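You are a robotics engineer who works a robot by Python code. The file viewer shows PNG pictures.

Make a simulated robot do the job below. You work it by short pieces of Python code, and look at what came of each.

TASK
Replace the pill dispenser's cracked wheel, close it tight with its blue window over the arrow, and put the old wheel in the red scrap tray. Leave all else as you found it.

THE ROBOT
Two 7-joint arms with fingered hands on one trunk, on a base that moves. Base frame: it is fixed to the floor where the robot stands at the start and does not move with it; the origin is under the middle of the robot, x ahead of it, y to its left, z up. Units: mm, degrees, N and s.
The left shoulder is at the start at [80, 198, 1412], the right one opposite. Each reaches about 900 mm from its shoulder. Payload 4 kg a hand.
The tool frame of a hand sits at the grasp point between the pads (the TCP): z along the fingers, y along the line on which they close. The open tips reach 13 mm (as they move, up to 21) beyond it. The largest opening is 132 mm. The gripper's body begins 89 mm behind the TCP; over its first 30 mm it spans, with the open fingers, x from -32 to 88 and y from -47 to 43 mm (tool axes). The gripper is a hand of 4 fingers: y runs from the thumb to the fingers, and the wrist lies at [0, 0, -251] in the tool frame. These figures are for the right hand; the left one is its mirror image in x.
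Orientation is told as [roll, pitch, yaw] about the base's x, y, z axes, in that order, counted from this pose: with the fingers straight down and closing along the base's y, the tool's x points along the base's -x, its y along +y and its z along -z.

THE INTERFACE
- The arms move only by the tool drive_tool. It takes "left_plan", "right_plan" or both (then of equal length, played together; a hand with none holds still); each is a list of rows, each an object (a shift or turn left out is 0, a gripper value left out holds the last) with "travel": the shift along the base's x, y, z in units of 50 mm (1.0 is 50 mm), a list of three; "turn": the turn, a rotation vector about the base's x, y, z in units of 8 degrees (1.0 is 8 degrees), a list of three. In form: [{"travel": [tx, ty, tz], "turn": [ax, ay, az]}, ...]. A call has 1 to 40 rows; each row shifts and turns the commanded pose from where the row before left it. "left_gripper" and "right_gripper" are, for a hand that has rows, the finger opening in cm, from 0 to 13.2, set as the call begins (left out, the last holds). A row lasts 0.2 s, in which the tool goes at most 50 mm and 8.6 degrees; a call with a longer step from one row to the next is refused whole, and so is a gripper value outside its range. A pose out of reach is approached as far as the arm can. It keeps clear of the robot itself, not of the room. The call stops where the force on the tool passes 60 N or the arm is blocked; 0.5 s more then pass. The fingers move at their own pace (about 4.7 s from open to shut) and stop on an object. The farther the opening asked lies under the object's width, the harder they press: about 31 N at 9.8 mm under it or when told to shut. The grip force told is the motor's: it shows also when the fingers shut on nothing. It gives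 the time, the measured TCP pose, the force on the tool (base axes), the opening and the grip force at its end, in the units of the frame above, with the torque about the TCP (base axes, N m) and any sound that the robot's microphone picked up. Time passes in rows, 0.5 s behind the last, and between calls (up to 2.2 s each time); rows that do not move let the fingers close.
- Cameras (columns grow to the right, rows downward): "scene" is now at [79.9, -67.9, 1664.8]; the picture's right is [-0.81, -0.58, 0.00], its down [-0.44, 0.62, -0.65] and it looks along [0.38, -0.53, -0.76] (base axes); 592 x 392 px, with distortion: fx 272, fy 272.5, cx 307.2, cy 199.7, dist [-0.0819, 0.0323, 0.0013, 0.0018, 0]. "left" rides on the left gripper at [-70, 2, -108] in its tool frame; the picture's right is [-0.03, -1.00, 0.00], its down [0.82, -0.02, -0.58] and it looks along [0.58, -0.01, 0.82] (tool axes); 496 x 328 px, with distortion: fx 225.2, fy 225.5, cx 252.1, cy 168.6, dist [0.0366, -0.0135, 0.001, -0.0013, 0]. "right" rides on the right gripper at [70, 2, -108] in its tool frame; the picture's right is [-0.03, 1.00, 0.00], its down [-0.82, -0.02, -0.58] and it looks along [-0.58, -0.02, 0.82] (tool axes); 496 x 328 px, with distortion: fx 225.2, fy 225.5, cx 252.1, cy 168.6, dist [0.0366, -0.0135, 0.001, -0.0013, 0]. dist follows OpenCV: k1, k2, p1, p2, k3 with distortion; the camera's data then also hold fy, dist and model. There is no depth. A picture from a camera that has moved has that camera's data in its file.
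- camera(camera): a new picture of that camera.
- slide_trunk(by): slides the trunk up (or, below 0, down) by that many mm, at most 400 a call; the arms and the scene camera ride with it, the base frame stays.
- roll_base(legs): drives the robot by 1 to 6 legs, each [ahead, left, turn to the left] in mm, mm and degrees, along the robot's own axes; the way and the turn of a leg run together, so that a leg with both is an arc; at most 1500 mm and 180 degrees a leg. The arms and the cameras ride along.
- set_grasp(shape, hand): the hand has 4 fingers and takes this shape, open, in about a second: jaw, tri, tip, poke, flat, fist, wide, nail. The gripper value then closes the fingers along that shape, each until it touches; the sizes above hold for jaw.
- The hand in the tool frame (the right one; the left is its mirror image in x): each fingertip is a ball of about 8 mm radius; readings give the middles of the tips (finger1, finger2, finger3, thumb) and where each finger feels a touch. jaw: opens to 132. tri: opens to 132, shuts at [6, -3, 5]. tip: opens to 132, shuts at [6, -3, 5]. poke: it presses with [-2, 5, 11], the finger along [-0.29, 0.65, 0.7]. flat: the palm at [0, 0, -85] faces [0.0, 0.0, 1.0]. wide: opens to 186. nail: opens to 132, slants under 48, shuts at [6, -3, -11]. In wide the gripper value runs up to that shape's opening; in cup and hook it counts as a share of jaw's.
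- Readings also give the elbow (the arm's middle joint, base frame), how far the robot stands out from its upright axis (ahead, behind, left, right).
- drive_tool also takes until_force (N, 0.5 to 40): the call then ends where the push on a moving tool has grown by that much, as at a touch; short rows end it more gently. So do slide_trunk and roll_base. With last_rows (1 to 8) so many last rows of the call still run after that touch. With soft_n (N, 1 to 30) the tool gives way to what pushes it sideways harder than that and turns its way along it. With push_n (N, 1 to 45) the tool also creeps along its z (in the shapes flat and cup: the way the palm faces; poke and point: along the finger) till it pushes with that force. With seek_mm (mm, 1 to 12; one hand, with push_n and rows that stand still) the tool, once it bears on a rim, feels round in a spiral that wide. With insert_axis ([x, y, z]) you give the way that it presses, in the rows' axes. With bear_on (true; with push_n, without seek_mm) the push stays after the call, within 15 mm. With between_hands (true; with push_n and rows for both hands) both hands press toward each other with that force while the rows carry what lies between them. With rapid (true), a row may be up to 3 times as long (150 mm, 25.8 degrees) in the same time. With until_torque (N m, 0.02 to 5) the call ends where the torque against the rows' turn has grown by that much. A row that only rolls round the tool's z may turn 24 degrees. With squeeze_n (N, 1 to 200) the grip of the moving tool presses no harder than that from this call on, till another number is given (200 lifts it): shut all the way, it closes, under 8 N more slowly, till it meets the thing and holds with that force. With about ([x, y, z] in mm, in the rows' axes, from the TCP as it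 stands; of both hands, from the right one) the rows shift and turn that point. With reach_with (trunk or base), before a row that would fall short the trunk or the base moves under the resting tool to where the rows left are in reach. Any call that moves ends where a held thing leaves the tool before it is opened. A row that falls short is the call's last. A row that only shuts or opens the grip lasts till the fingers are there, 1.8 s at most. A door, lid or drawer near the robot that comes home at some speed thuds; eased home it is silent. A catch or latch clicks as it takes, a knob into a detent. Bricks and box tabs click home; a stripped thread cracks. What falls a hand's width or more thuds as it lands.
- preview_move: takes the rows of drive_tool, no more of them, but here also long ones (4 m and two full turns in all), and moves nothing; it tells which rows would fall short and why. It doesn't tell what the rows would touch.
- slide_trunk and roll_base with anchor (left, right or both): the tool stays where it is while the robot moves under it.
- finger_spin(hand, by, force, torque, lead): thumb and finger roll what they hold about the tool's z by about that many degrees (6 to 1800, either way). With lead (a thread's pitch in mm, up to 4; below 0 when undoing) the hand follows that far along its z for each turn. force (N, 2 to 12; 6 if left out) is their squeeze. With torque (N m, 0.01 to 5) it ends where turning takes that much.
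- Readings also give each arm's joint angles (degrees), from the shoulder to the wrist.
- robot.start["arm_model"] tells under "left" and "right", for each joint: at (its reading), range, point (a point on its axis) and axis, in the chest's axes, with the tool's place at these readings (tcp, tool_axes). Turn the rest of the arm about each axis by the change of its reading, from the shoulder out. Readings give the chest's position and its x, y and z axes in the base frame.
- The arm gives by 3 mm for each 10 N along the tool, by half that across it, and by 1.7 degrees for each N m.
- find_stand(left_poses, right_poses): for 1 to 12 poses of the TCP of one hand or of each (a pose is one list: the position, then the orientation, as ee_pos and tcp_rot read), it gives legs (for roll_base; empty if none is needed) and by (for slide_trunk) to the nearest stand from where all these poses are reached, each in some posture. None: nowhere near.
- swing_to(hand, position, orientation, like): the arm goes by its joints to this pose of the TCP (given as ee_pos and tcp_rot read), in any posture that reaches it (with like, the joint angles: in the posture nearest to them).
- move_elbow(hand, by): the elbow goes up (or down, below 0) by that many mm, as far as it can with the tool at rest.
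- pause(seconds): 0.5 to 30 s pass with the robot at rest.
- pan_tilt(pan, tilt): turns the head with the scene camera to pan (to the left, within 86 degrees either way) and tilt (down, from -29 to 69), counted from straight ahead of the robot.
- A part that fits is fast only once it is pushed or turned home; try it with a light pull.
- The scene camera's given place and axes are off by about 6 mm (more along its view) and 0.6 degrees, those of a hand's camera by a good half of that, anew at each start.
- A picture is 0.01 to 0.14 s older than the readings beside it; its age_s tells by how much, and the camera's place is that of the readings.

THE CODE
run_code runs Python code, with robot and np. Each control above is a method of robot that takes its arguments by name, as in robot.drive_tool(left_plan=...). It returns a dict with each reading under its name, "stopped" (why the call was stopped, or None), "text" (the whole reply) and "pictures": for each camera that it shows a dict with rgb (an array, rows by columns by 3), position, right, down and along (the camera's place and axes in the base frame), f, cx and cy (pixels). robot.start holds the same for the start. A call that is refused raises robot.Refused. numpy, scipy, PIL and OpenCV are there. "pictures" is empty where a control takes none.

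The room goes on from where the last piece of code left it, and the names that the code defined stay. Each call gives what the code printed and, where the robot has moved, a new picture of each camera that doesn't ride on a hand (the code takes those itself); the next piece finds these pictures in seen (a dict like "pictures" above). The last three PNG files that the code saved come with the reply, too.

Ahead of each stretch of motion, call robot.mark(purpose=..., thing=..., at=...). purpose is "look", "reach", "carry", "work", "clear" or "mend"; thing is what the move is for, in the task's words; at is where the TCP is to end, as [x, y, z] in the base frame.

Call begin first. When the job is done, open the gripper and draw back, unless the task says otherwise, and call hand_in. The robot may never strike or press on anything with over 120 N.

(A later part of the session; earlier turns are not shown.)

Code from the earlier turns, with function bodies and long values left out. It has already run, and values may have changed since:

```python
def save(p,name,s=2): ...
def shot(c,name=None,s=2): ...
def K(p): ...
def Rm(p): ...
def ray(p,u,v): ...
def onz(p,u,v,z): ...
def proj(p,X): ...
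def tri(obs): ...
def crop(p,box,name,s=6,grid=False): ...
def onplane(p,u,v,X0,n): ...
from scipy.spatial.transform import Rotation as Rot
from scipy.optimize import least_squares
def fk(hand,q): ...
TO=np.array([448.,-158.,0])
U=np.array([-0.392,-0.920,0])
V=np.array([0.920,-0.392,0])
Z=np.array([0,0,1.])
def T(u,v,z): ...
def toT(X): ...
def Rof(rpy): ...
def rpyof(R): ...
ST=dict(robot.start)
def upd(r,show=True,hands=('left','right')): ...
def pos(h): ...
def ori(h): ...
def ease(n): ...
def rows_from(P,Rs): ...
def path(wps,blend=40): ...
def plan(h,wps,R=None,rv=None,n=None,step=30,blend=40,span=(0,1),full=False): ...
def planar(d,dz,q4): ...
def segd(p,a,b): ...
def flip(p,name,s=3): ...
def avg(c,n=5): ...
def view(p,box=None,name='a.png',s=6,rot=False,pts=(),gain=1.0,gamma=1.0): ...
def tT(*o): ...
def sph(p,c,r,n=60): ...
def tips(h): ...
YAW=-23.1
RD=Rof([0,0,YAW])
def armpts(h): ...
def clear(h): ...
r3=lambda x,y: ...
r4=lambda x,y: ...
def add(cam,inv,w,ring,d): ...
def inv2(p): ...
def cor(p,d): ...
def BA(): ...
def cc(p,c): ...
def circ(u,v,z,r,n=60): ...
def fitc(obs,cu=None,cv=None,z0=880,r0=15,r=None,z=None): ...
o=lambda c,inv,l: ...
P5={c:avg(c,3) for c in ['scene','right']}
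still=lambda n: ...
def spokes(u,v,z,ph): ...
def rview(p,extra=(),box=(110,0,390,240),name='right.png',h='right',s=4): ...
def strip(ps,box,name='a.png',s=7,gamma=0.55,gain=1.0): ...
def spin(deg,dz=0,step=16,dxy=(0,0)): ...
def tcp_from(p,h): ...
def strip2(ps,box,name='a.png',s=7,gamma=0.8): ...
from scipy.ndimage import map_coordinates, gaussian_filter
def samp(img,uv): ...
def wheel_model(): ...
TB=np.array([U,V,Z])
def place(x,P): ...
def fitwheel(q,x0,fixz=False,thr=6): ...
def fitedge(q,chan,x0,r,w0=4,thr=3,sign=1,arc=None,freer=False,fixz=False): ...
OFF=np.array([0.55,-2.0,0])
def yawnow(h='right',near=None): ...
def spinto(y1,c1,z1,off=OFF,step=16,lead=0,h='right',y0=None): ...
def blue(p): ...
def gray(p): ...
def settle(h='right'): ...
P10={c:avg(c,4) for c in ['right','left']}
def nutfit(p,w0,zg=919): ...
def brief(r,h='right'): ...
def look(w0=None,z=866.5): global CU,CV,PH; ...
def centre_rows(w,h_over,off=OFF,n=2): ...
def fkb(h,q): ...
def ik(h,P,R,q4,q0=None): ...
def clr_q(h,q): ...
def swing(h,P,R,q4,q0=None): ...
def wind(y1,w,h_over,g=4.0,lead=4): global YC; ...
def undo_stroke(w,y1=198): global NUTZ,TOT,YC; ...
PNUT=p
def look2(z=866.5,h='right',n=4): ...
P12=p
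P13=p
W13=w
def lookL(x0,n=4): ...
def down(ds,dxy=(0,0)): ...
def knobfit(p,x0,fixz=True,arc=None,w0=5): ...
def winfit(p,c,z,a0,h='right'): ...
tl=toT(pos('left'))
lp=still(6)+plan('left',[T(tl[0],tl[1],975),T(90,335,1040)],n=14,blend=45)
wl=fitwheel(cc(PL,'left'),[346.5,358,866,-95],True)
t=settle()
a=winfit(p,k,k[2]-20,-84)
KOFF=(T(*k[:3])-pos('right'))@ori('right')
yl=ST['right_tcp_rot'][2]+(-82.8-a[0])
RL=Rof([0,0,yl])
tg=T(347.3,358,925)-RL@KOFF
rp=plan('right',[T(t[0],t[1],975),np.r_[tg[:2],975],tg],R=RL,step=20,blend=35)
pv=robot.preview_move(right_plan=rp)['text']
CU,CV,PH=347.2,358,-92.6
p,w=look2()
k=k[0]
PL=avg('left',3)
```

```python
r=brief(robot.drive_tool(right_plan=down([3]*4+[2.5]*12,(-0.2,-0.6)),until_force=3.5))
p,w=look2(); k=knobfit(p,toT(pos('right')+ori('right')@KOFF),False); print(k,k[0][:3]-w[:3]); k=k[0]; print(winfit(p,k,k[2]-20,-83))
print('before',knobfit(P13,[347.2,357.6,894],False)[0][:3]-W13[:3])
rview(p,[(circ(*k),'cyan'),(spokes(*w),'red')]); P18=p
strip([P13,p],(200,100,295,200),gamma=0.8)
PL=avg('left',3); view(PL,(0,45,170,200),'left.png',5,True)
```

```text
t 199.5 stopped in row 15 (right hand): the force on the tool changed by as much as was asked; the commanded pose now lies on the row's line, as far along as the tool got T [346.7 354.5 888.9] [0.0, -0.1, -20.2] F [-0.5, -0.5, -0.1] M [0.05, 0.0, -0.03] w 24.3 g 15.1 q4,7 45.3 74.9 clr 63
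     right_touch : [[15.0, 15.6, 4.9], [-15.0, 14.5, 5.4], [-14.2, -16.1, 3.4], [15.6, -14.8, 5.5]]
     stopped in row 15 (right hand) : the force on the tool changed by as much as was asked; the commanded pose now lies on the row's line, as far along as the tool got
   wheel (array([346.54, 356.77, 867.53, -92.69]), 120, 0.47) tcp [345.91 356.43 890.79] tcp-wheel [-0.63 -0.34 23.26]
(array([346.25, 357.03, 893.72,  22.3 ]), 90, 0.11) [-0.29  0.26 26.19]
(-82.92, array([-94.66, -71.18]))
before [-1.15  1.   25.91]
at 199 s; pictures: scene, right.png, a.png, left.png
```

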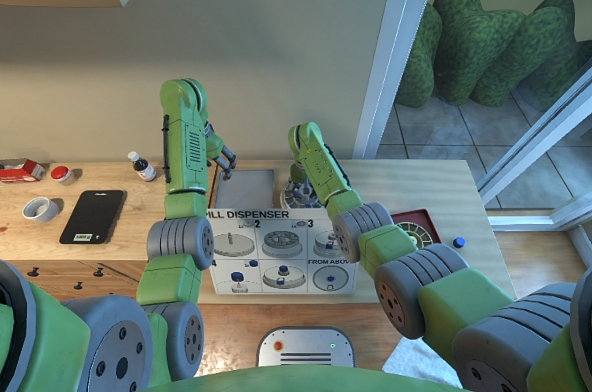

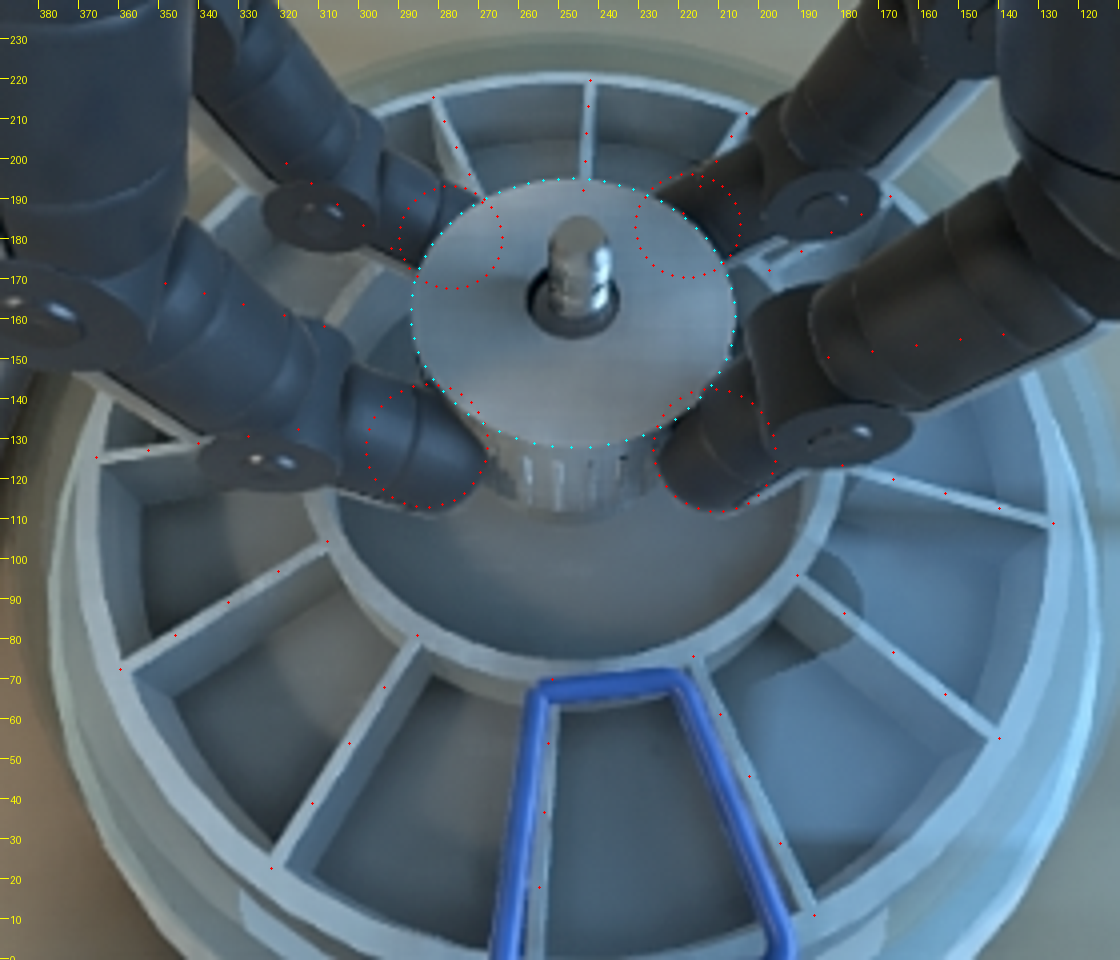

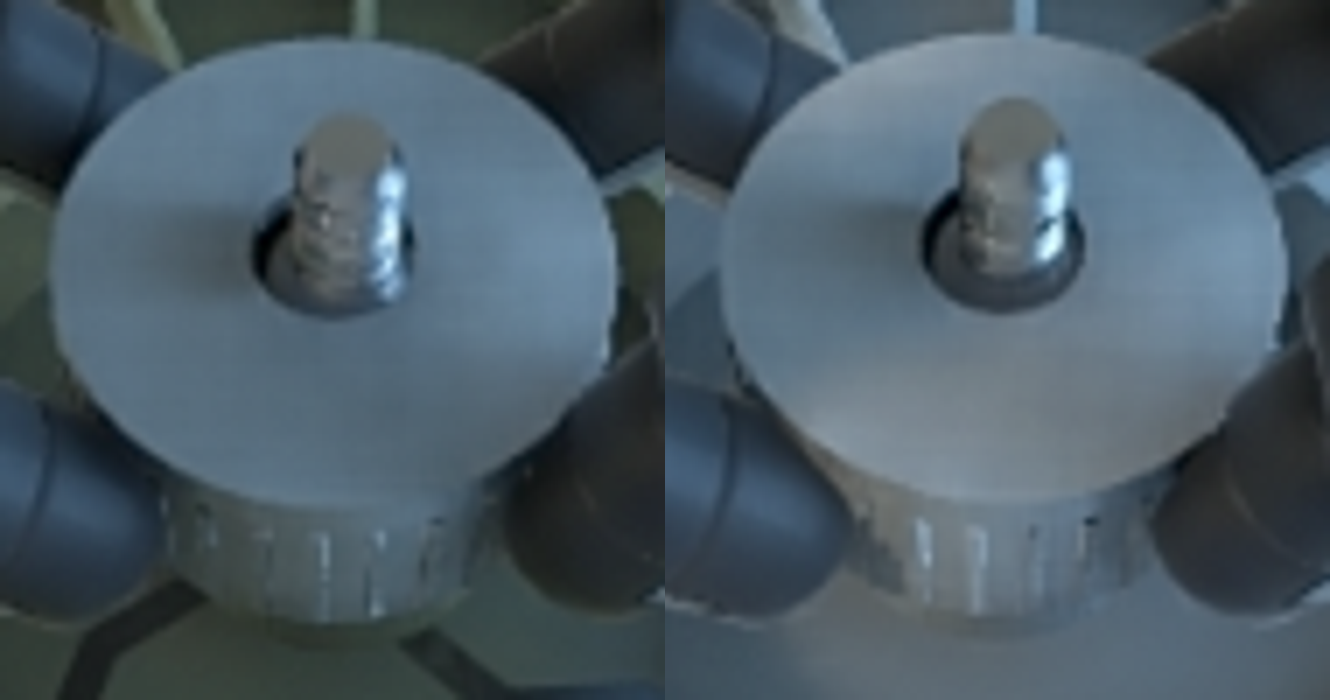

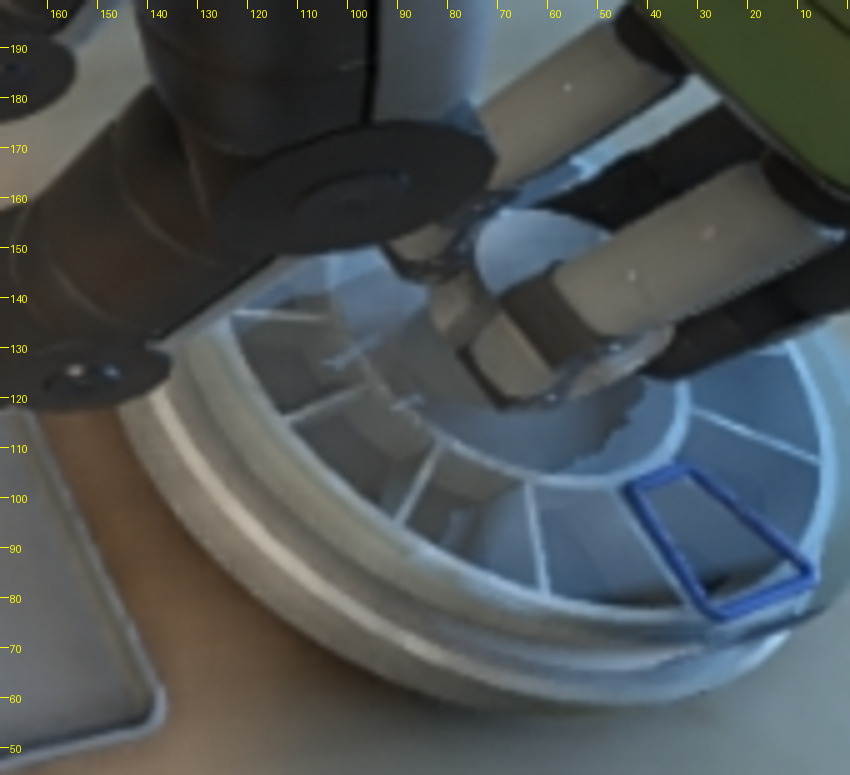

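```python
robot.mark(purpose='reach',thing='blue nut',at=T(857,191,837).round().tolist())
t=toT(pos('right'))
rp=still(4)+plan('right',[T(t[0],t[1],965),T(565,330,965),T(615,205,965)],R=Rof([0,0,YAW+70]),step=24,blend=40,span=(0.15,1))
pv=robot.preview_move(right_plan=rp)['text']; print(len(rp),pv)
if pv.startswith('every'): brief(robot.drive_tool(right_plan=rp,right_gripper=5.2))
p=avg('right',8); settle(); q=cc(p,'right'); w=fitwheel(q,[346.6,357.5,866.3,-92.6],True); print(w); w=w[0]; P19=p
print(winfit(p,w,873.7,-83))
rview(p,box=(0,0,496,328),s=2)
uv=proj(q,T(358,290,850))[0].astype(int)
def vline(c,a,r,zs): return np.array([T(c[0]+r*np.cos(np.radians(a)),c[1]+r*np.sin(np.radians(a)),z) for z in zs])
J=view(q,(uv[0]-45,uv[1]-35,uv[0]+35,uv[1]+35),'a.png',14,True,[(vline(w,-82.9,89,[818,848]),'red')],gamma=0.8)
```

```text
22 every row is in reach
right fingertips at the last pose, as now bent (base frame): [[368.0, -804.0, 959.0], [393.0, -779.0, 959.0], [420.0, -804.0, 960.0], [395.0, -831.0, 959.0]]
t 205.9 None T [615.4 202.5 964.1] [-0.3, 0.0, 47.1] F [-0.2, 0.2, -0.2] M [0.0, -0.02, -0.02] w 53.2 g 0.1 q4,7 77.6 -46.5 clr 157
(array([347.39, 359.25, 866.3 , -92.65]), 151, 0.39)
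(nan, array([   nan, -70.88]))
at 206 s; pictures: scene, right.png, a.png
```

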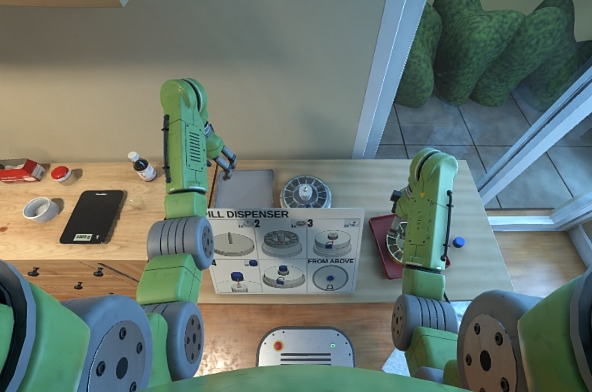

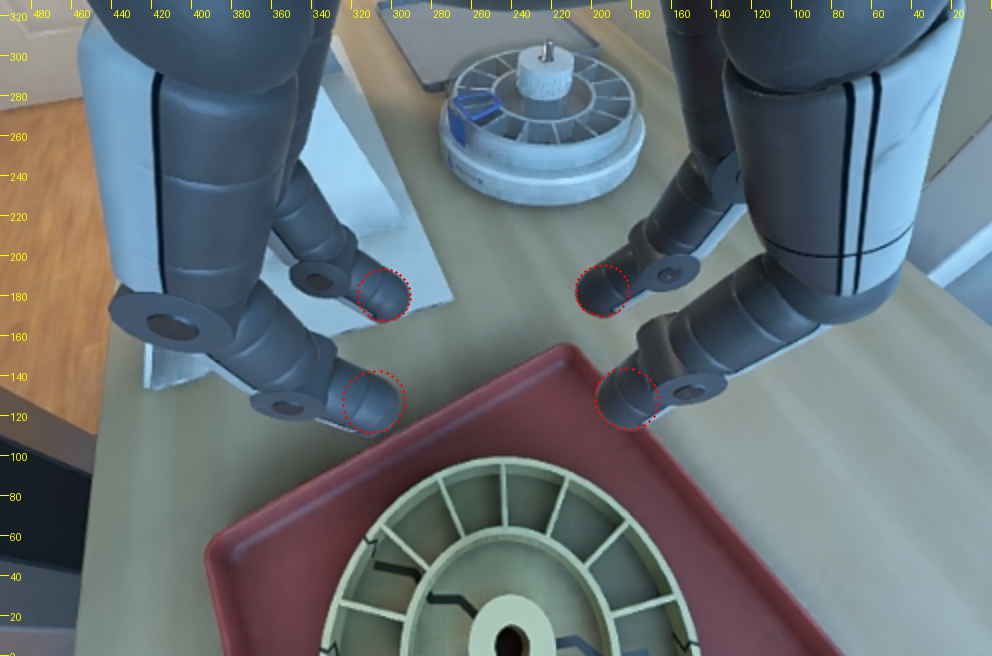

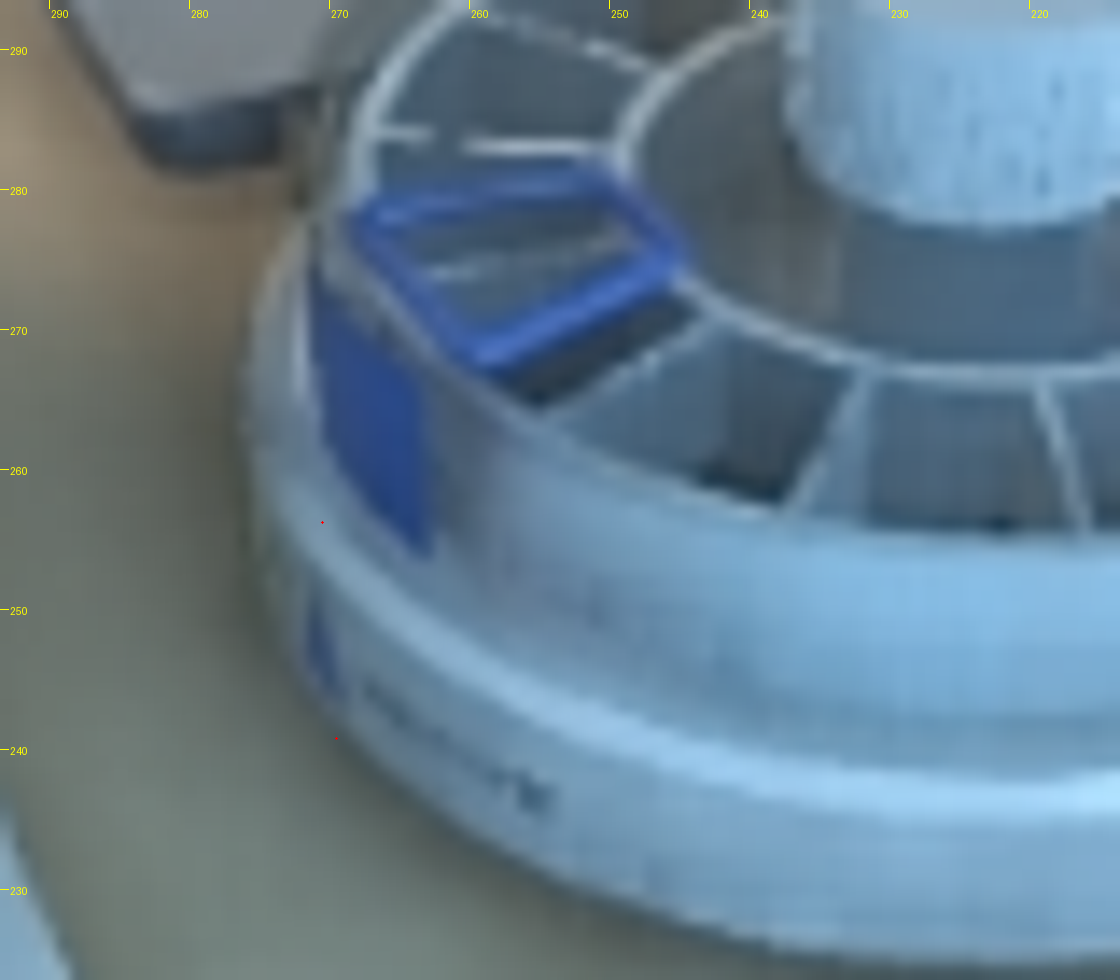

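```python
RN=Rof([0,0,75])
tg=T(856.8,191.1,872)-RN@OFF*0.8
rp=plan('right',[np.r_[tg[:2],935],tg],R=RN,step=24,blend=50)
brief(robot.drive_tool(right_plan=rp,right_gripper=4.2))
def nut_only(p,x0,fixz=True):
    q=cc(p,'right'); return fitedge(q,blue(q),x0,14,w0=6,arc=np.array([30,150])+tcp_from(p,'right')[1][2]-YAW,fixz=fixz)
p=avg('right',3); t=settle(); e=nut_only(p,[856.8,191.1,843]); print(e,t); e=e[0]
rview(p,[(circ(*e),'yellow')],name='a.png')
if np.abs(e[:2]-[856.8,191.1]).max()<4:
    brief(robot.drive_tool(right_plan=plan('right',[T(e[0],e[1],838.5)-RN@OFF*0.8],R=RN,n=5),until_force=5))
    p=avg('right',3); t=settle(); e=nut_only(p,e[:3]); print(e,t,(T(*e[0][:3])-pos('right'))@ori('right')); e=e[0]
    rview(p,[(circ(*e),'yellow')])
```

```text
t 209.5 None T [856.6 189.5 873.7] [-0.3, -0.1, 74.8] F [-0.4, -0.7, 0.4] M [-0.03, -0.04, -0.01] w 40.7 g 0.0 q4,7 50.0 -86.0 clr 269
(array([856.06, 189.59, 843.  ,  14.  ]), 70, 0.2) [855.47 191.11 873.37]
t 211.4 None T [857.8 185.9 838.7] [0.4, 0.2, 75.4] F [0.0, 1.1, 0.1] M [0.01, 0.01, 0.04] w 40.7 g 0.0 q4,7 46.8 -82.9 clr 267
(array([856.72, 188.59, 843.  ,  14.  ]), 70, 0.29) [857.24 187.08 838.12] [-0.28 -1.5  -4.92]
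at 211 s; pictures: scene, a.png, right.png
```

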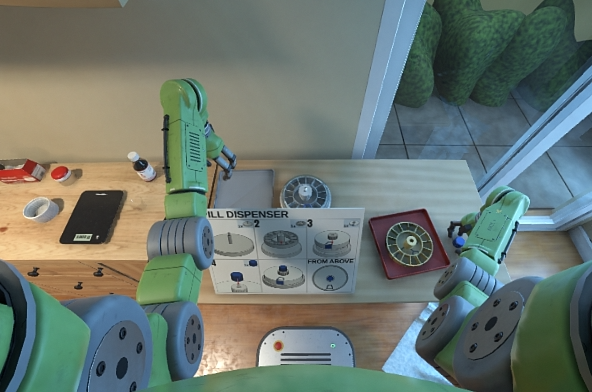

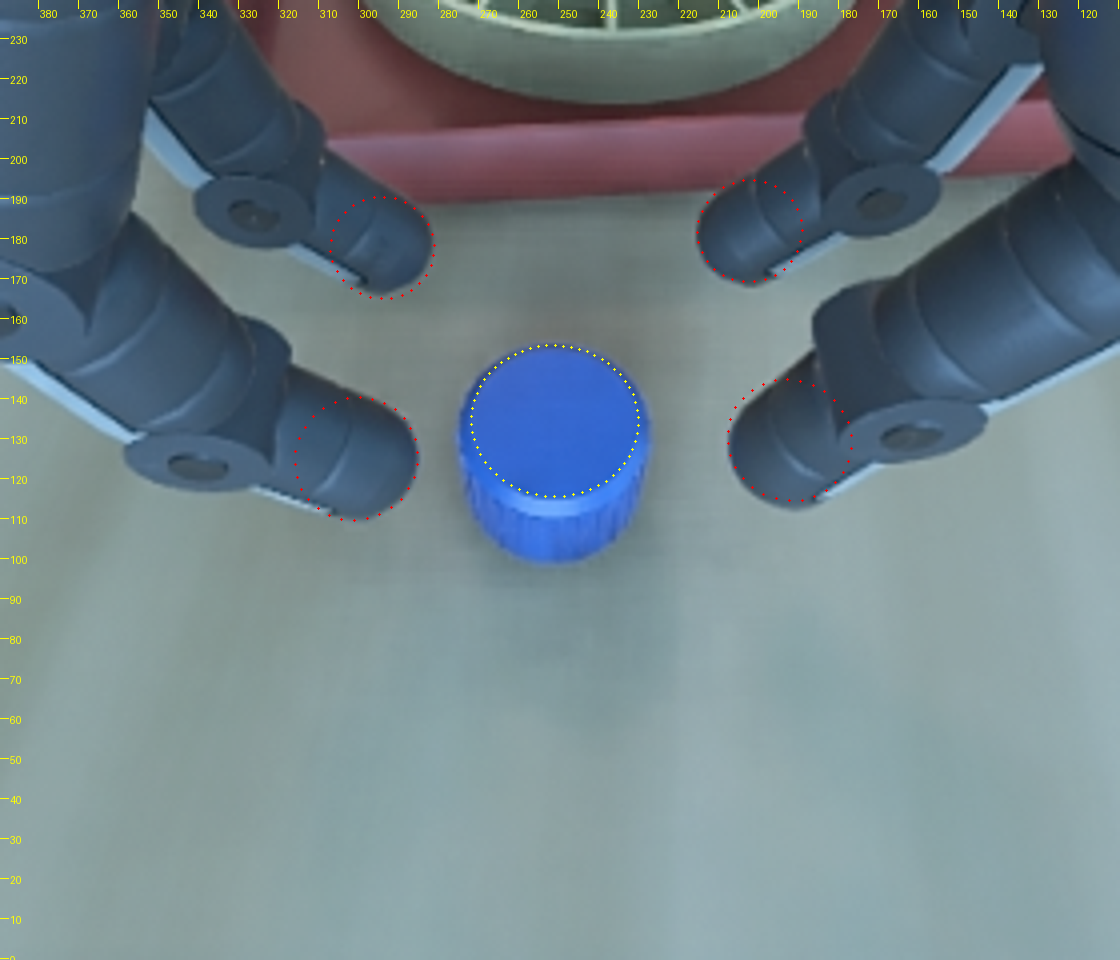

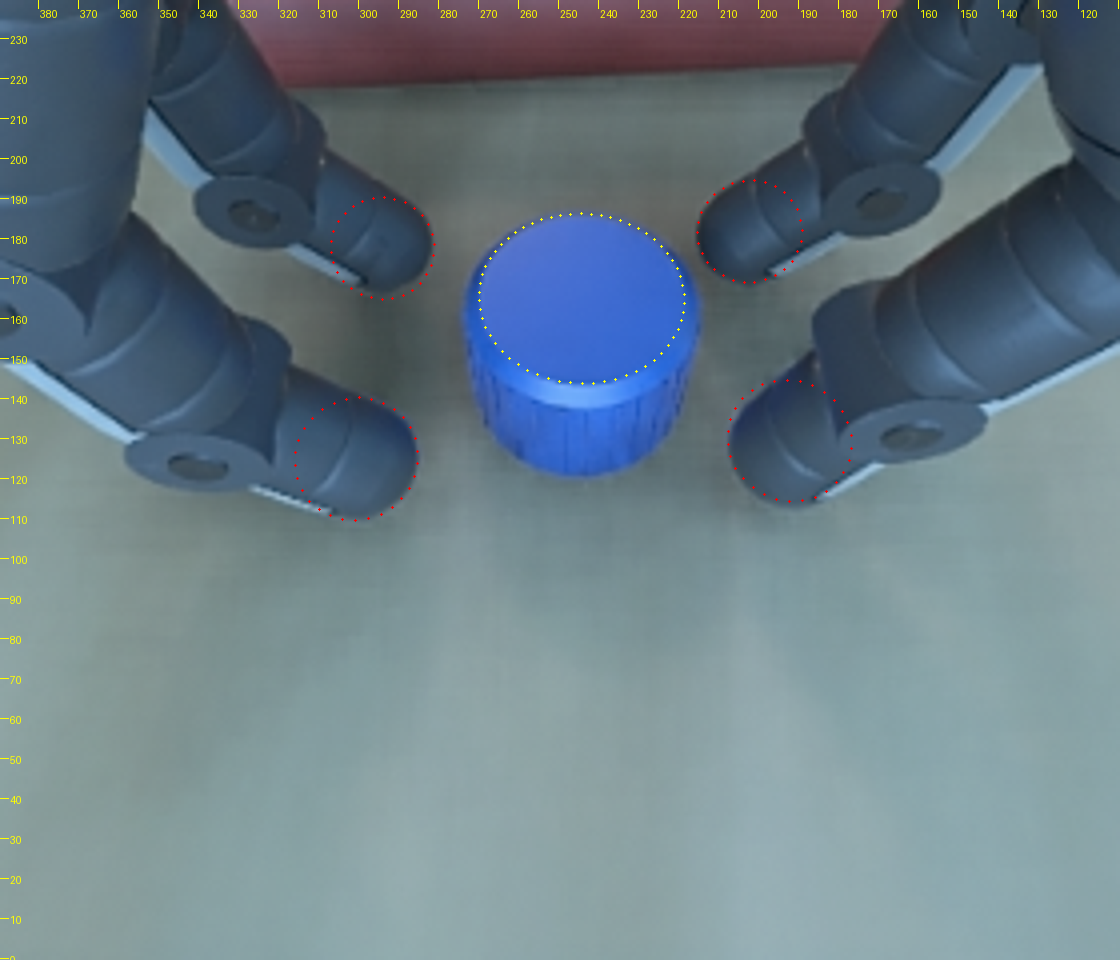

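```python
pa=p
brief(robot.drive_tool(right_plan=still(1),right_gripper=0,squeeze_n=15))
pb=avg('right',3); t=settle(); e=nut_only(pb,e[:3])[0]; NOFF=(T(*e[:3])-pos('right'))@ori('right'); print(NOFF)
robot.mark(purpose='carry',thing='blue nut (onto the stud)',at=T(348,358,916).round().tolist())
RT=Rof([0,0,198]); tg=T(346,357.5,938)-RT@NOFF
rp=plan('right',[T(t[0],t[1],930),T(620,335,975),np.r_[tg[:2],975],tg],rv=[0,0,198-ST['right_tcp_rot'][2]],step=22,blend=35,span=(0.08,0.9))
pv=robot.preview_move(right_plan=rp)['text']; print(len(rp),pv)
if pv.startswith('every') and np.abs(NOFF[:2]-OFF[:2]).max()<2.5: brief(robot.drive_tool(right_plan=rp)); YC=198
CU,CV,PH=346,357.5,-92.6
p,w=look2(); e=nut_only(p,toT(pos('right')+ori('right')@NOFF))[0]; print(e,e[:3]-w[:3],ST['right_tcp_rot'])
k=knobfit(p,[w[0],w[1],w[2]+26.2],arc=np.array([-150,-30])+198-YAW); print(k)
rview(p,[(circ(*e),'yellow'),(spokes(*w),'red')]); strip([pa,pb,p,PNUT],(208,90,284,195),s=5)
PL=avg('left',3); view(PL,(0,45,170,200),'left.png',5,True)
```

```text
t 213.4 None T [857.8 186.  838.6] [0.4, 0.1, 75.4] F [-0.04, 0.1, 0.29] M [0.04, -0.01, -0.01] w 4.8 g 10.1 q4,7 46.8 -83.0 clr 267
     right_touch : [[14.0, 6.1, 3.5], [-14.3, 5.0, 5.4], [-13.8, -8.5, 5.2], [14.9, -6.9, 4.5]]
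[-1.91 -0.87 -4.71]
31 every row is in reach
right fingertips at the last pose, as now bent (base frame): [[661.0, -620.0, 928.0], [626.0, -631.0, 929.0], [621.0, -613.0, 929.0], [657.0, -603.0, 928.0]]
t 220.8 None T [346.5 357.6 932.3] [0.1, 0.0, -162.1] F [1.1, 0.0, 0.3] M [-0.01, 0.02, 0.01] w 5.0 g 10.7 q4,7 31.1 -145.0 clr 99
     right_touch : [[13.9, 5.9, 4.5], [-13.6, 6.0, 4.5], [-14.2, -7.6, 3.7], [15.0, -6.1, 3.3]]
   wheel (array([344.83, 357.42, 869.22, -92.7 ]), 96, 0.19) tcp [345.27 359.67 933.49] tcp-wheel [ 0.44  2.25 64.27]
[346.83 357.43 938.2   14.  ] [ 2.    0.01 68.98] [0.3, 0.08, -162.16]
(array([344.14, 355.51, 895.42,  22.3 ]), 44, 0.51)
at 221 s; pictures: scene, right.png, a.png, left.png
```

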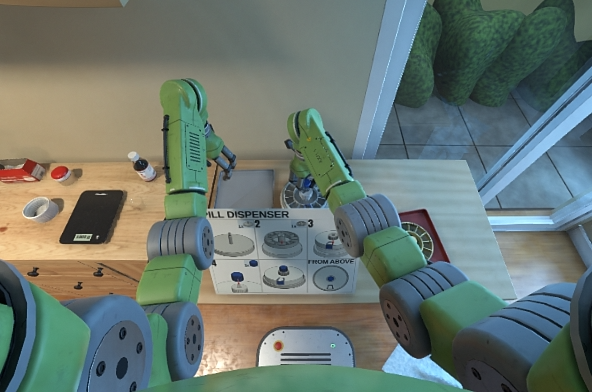

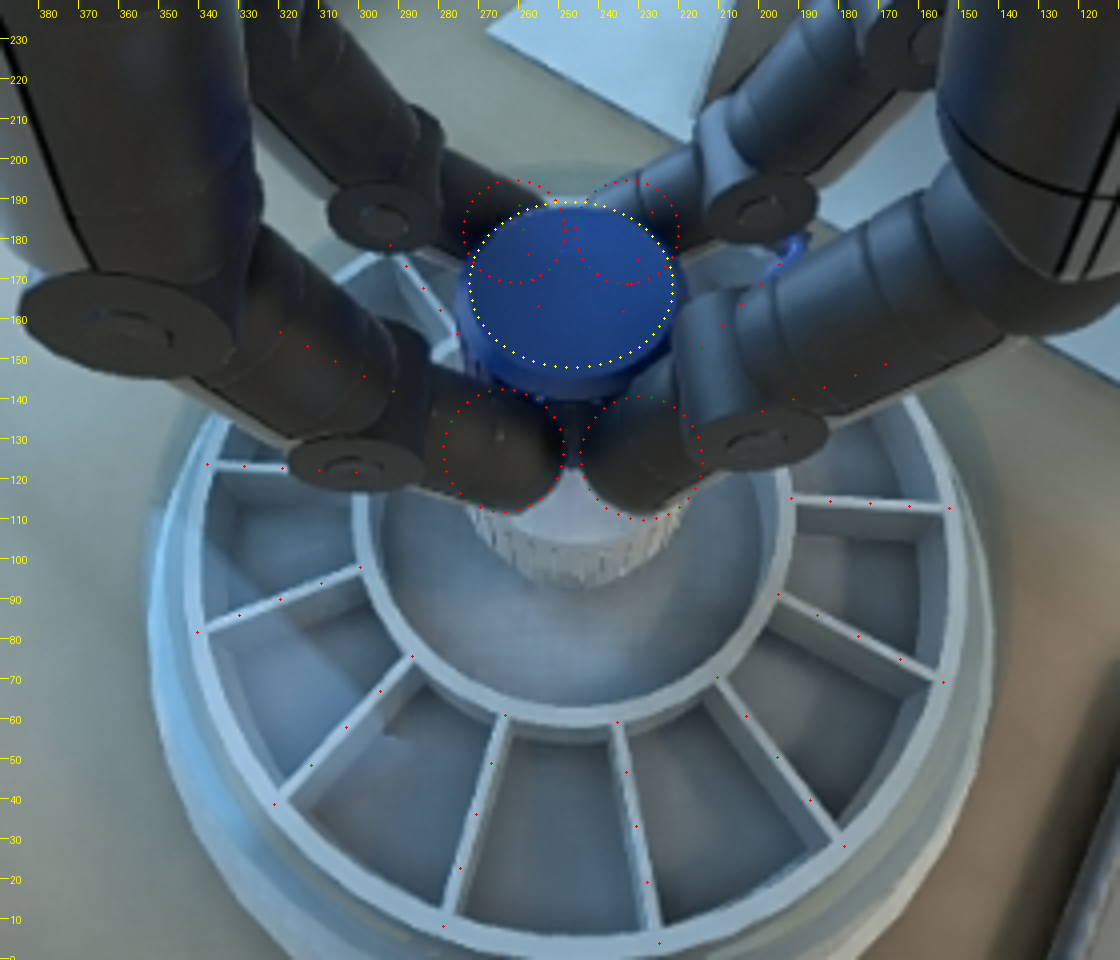

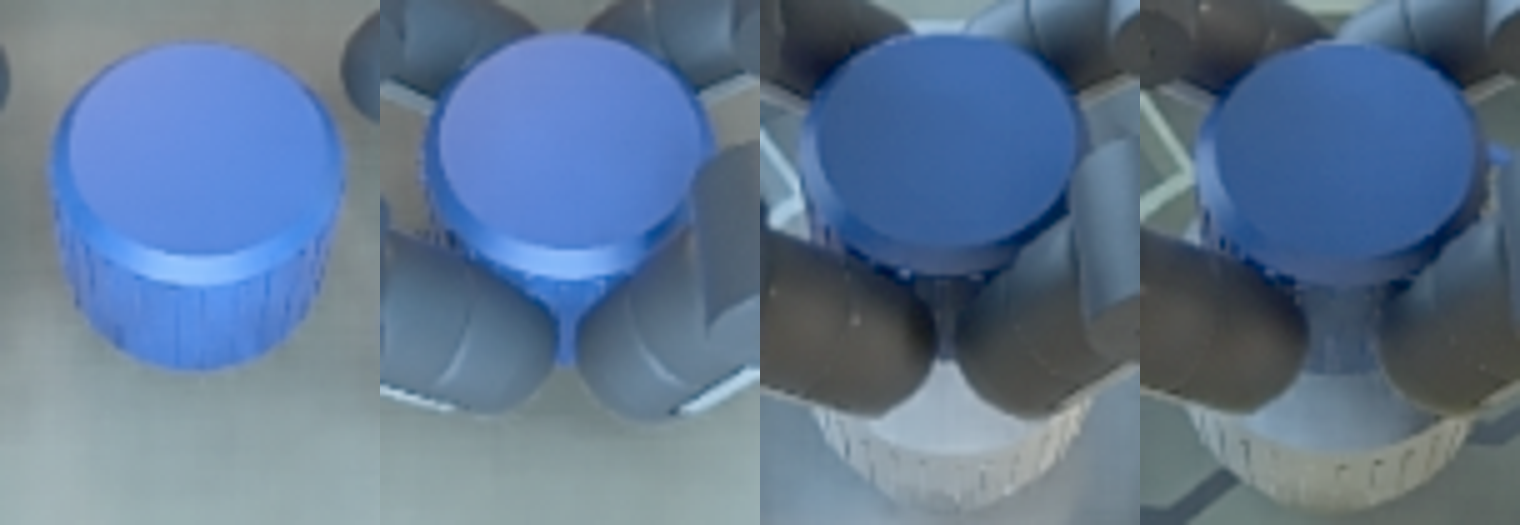

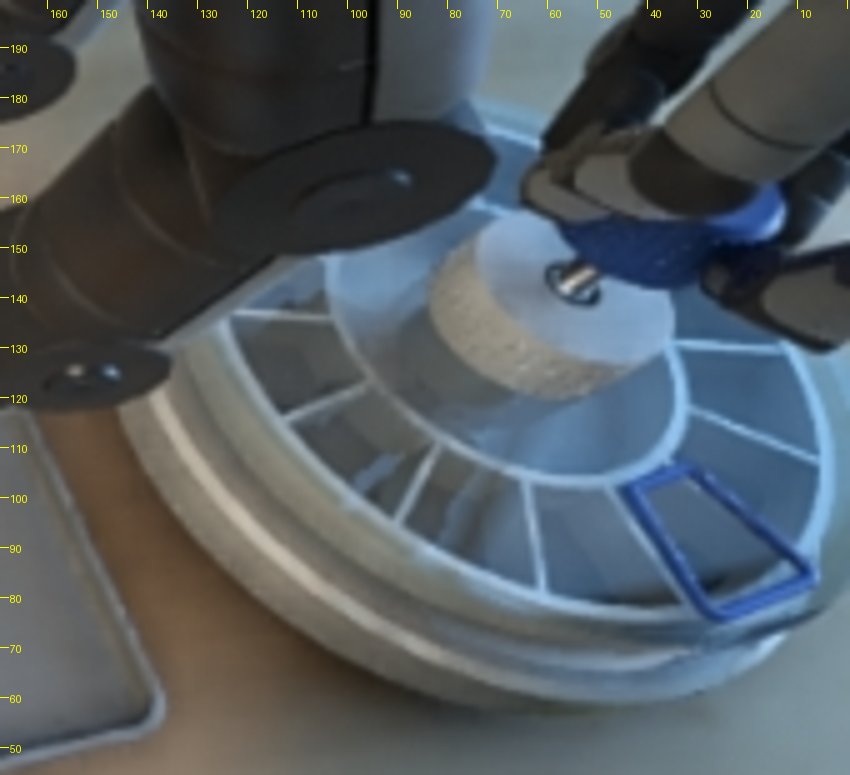

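```python
r=brief(robot.drive_tool(right_plan=down([0.5,0.5]+[2]*10,(-0.9,-1.3)),until_force=3))
NUTZ=923; p,w,X=look()
rview(p,[(circ(*X,14),'yellow'),(spokes(*w),'red')]); strip([P10['right'],p],(208,90,284,195),s=6)
PL=avg('left',3); view(PL,(0,45,170,200),'left.png',5,True)
```

```text
t 223.0 stopped in row 9 (right hand): the force on the tool changed by as much as was asked; the commanded pose now lies on the row's line, as far along as the tool got T [346.3 356.8 922. ] [0.1, -0.1, -162.1] F [-0.9, -0.9, -1.0] M [-0.02, 0.02, 0.02] w 5.3 g 14.0 q4,7 30.9 -144.0 clr 92
     right_touch : [[13.3, 5.7, 4.4], [-14.2, 6.4, 6.4], [-14.3, -7.0, 5.4], [15.4, -5.4, 3.7]]
     stopped in row 9 (right hand) : the force on the tool changed by as much as was asked; the commanded pose now lies on the row's line, as far along as the tool got
   wheel [345.27 356.71 867.37 -92.54] nut over wheel 63.06 tcp-wheel [ 0.18  0.62 54.83]
at 223 s; pictures: scene, right.png, a.png, left.png
```

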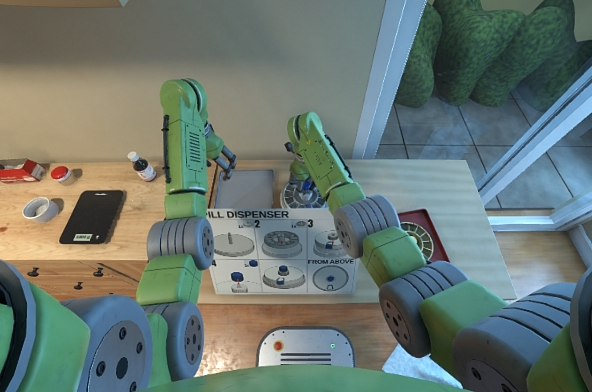

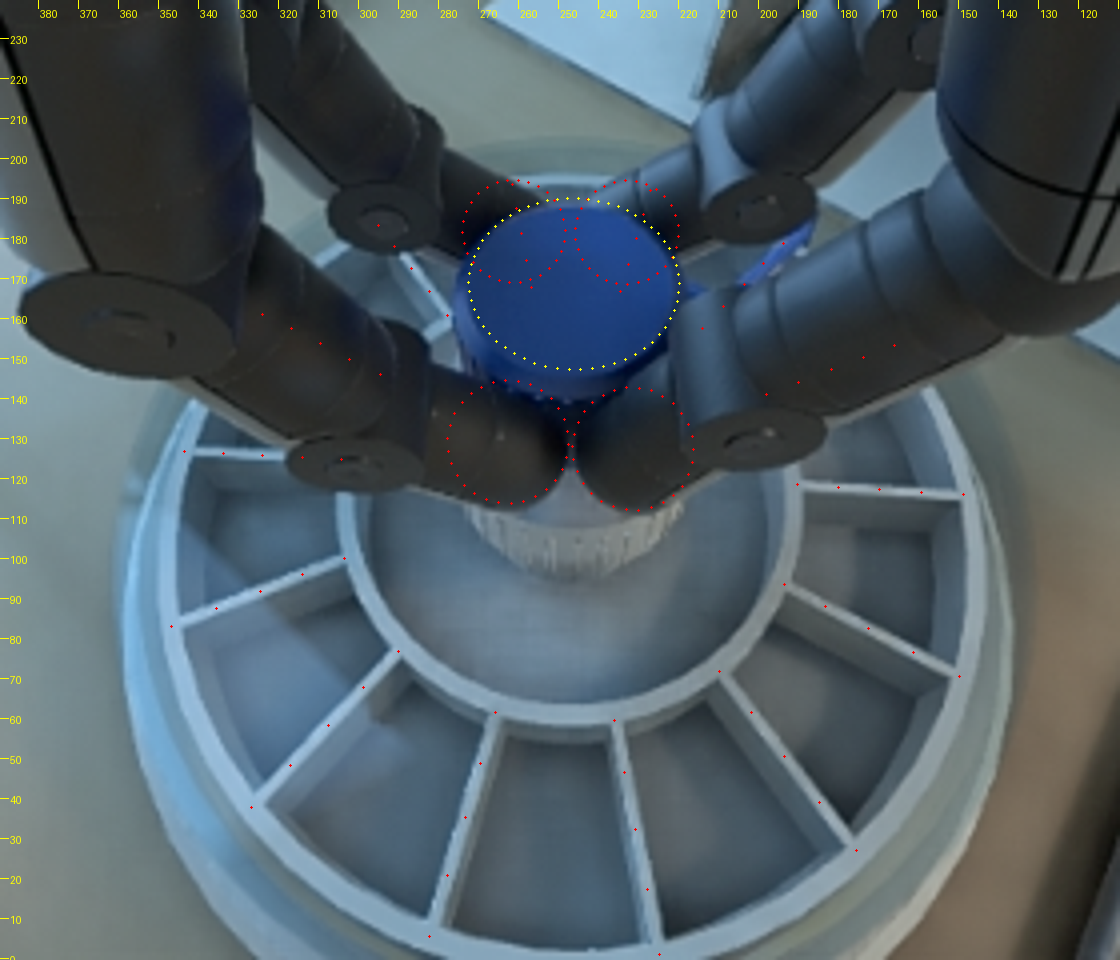

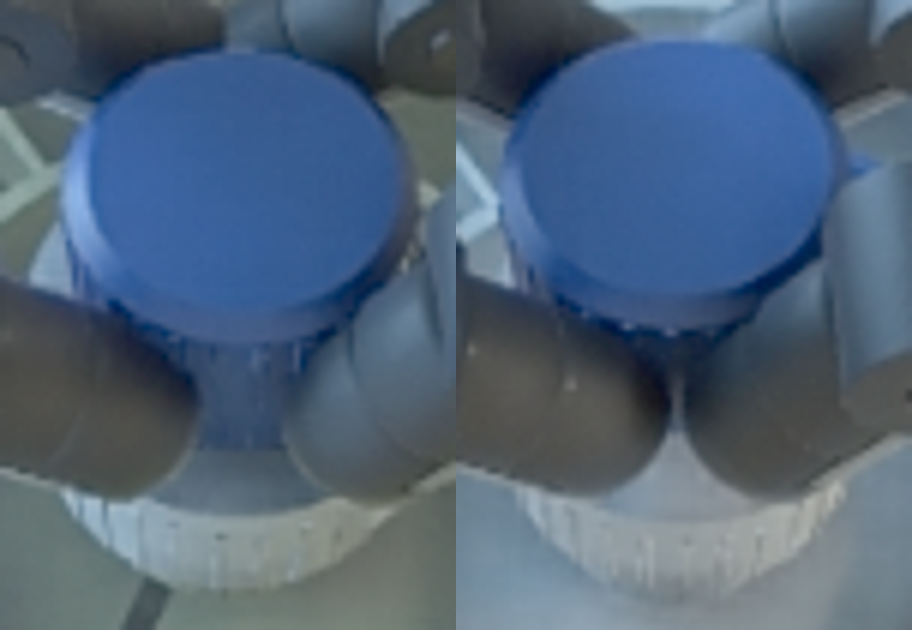

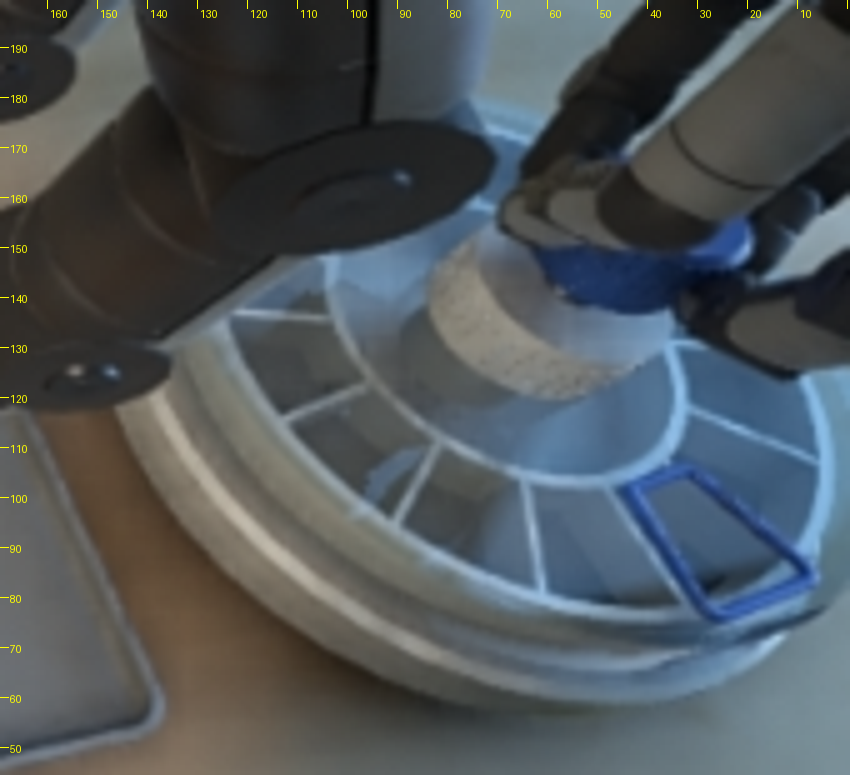

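```python
def nut_tilt(p,x0,thr=1.5):
    q=cc(p,'right'); t,rpy=tcp_from(p,'right'); R=Rof(rpy); Pt=T(*t)
    ch=[gaussian_filter(q['rgb'][...,i].astype(float),0.5) for i in range(3)]
    a=np.linspace(0,2*np.pi,120,endpoint=False); M=np.c_[np.cos(a),np.sin(a),0*a]
    pl=lambda y,M,r=14:Pt+((M*r)@Rot.from_rotvec(np.radians([y[3],y[4],0])).as_matrix().T+y[:3])@R.T
    x=np.array(x0,float)
    for w_ in (1.8,1.2,1.0):
        uv=proj(q,pl(x,M)); tt=np.roll(uv,-1,0)-np.roll(uv,1,0); tt/=np.linalg.norm(tt,axis=1)[:,None]; nn=np.c_[-tt[:,1],tt[:,0]]
        s=np.arange(-w_,w_+.01,.1); g=0.3*ch[0]+0.59*ch[1]+0.11*ch[2]; f=lambda o:samp(g,uv[:,None]+(s+o)[None,:,None]*nn[:,None]); sc=abs(f(-.6)-f(.6)); i=sc.argmax(1)
        ok=(sc.max(1)>thr)&(i>0)&(i<len(s)-1); m=uv+s[i][:,None]*nn
        so=least_squares(lambda y:((proj(q,pl(y,M[ok]))-m[ok])*nn[ok]).sum(1),x,loss='soft_l1',f_scale=0.2); x=so.x
    return x,int(ok.sum()),round(float(np.median(abs(so.fun))),2),pl(x,M)
p=avg('right',8)
for nm,pp,x0 in (('upright',pa,[-0.3,-1.5,-4.9,0,0]),('gripped',pb,[-1.5,-0.9,-5.5,0,3]),('now',p,[-1.5,-0.6,-5.5,0,3]),('removal',PNUT,[0,-2.3,-6,0,0])):
    o_=nut_tilt(pp,x0); print(nm,o_[:3])
o_=nut_tilt(p,[-1.5,-0.6,-5.5,0,3]); xn=o_[0]
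view(cc(p,'right'),(208,90,284,195),'a.png',9,True,[(o_[3],'yellow')],gamma=0.55)
w=fitwheel(cc(p,'right'),w)[0]; settle(); print('axis in tool now',(T(*w[:3])+[0,0,40]-pos('right'))@ori('right'))
wN=fitwheel(cc(PNUT,'right'),[345.56,357.09,867.45,7.38])[0]; tN,rN=tcp_from(PNUT,'right'); print('axis in tool at removal',(T(*wN[:3])+[0,0,40]-T(*tN))@Rof(rN))
```

```text
upright (array([-0.01, -1.54, -4.8 ,  0.95,  0.33]), 112, 0.12)
gripped (array([ 0.23, -0.63, -6.82,  0.94, -0.69]), 118, 0.11)
now (array([-0.29,  0.05, -6.92,  0.86, -1.93]), 106, 0.2)
removal (array([ 0.81, -2.25, -6.08,  0.14, -0.91]), 105, 0.19)
axis in tool now [-0.39 -0.66 14.95]
axis in tool at removal [ 0.75 -2.34 14.84]
at 223 s; pictures: a.png
```

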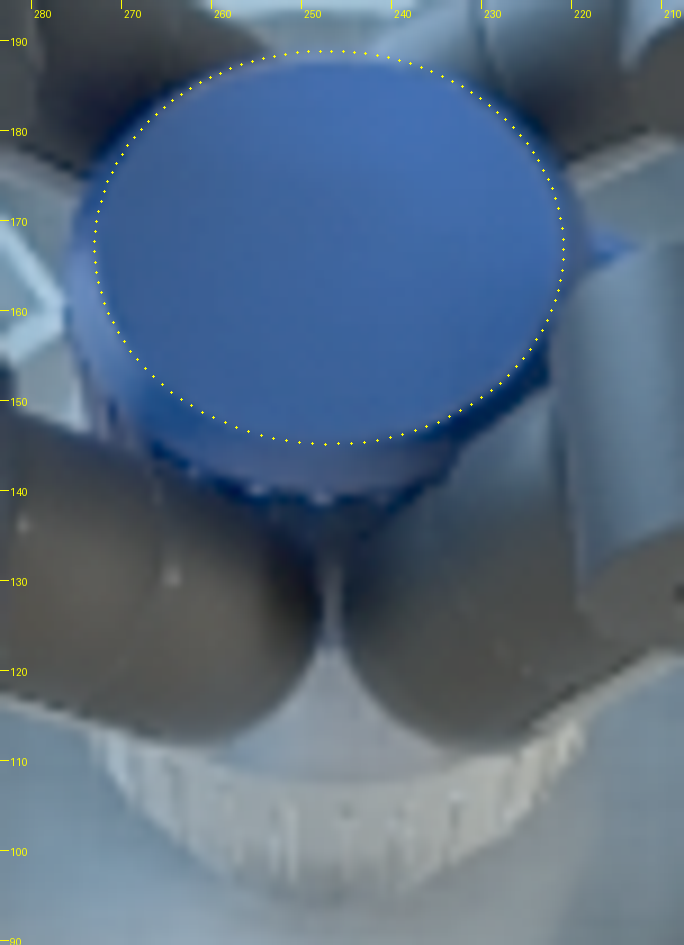

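```python
robot.mark(purpose='work',thing='blue nut (screw the dispenser tight)',at=T(347,357,911).round().tolist())
O2=np.array([-0.2,-0.3,0])
r=brief(robot.drive_tool(right_plan=spinto(-72,None,None,off=O2,step=9),push_n=4,until_torque=0.15)); 
YC=-72 if not r['stopped'] else yawnow(near=63); TIGHT=198-YC
NUTZ=pos('right')[2]+6; p,w,X=look(); print(winfit(p,w,w[2]+7,-83))
rview(p,[(circ(*X,14),'yellow'),(spokes(*w),'red')])
PL=avg('left',3); view(PL,(0,45,170,200),'left.png',5,True)
```

```text
t 229.5 None T [346.7 356.6 914.9] [0.0, -0.1, -71.7] F [-1.9, -2.4, 4.5] M [-0.03, -0.04, 0.01] w 5.3 g 15.3 q4,7 48.9 123.2 clr 74
     right_touch : [[13.9, 6.3, 5.8], [-14.2, 6.0, 5.6], [-13.7, -7.5, 7.3], [14.8, -6.3, 3.9]]
   wheel [345.04 357.64 867.94 -92.71] nut over wheel 55.63 tcp-wheel [-0.04  0.59 47.36]
(-83.22, array([-94.68, -71.76]))
at 230 s; pictures: scene, right.png, left.png
```

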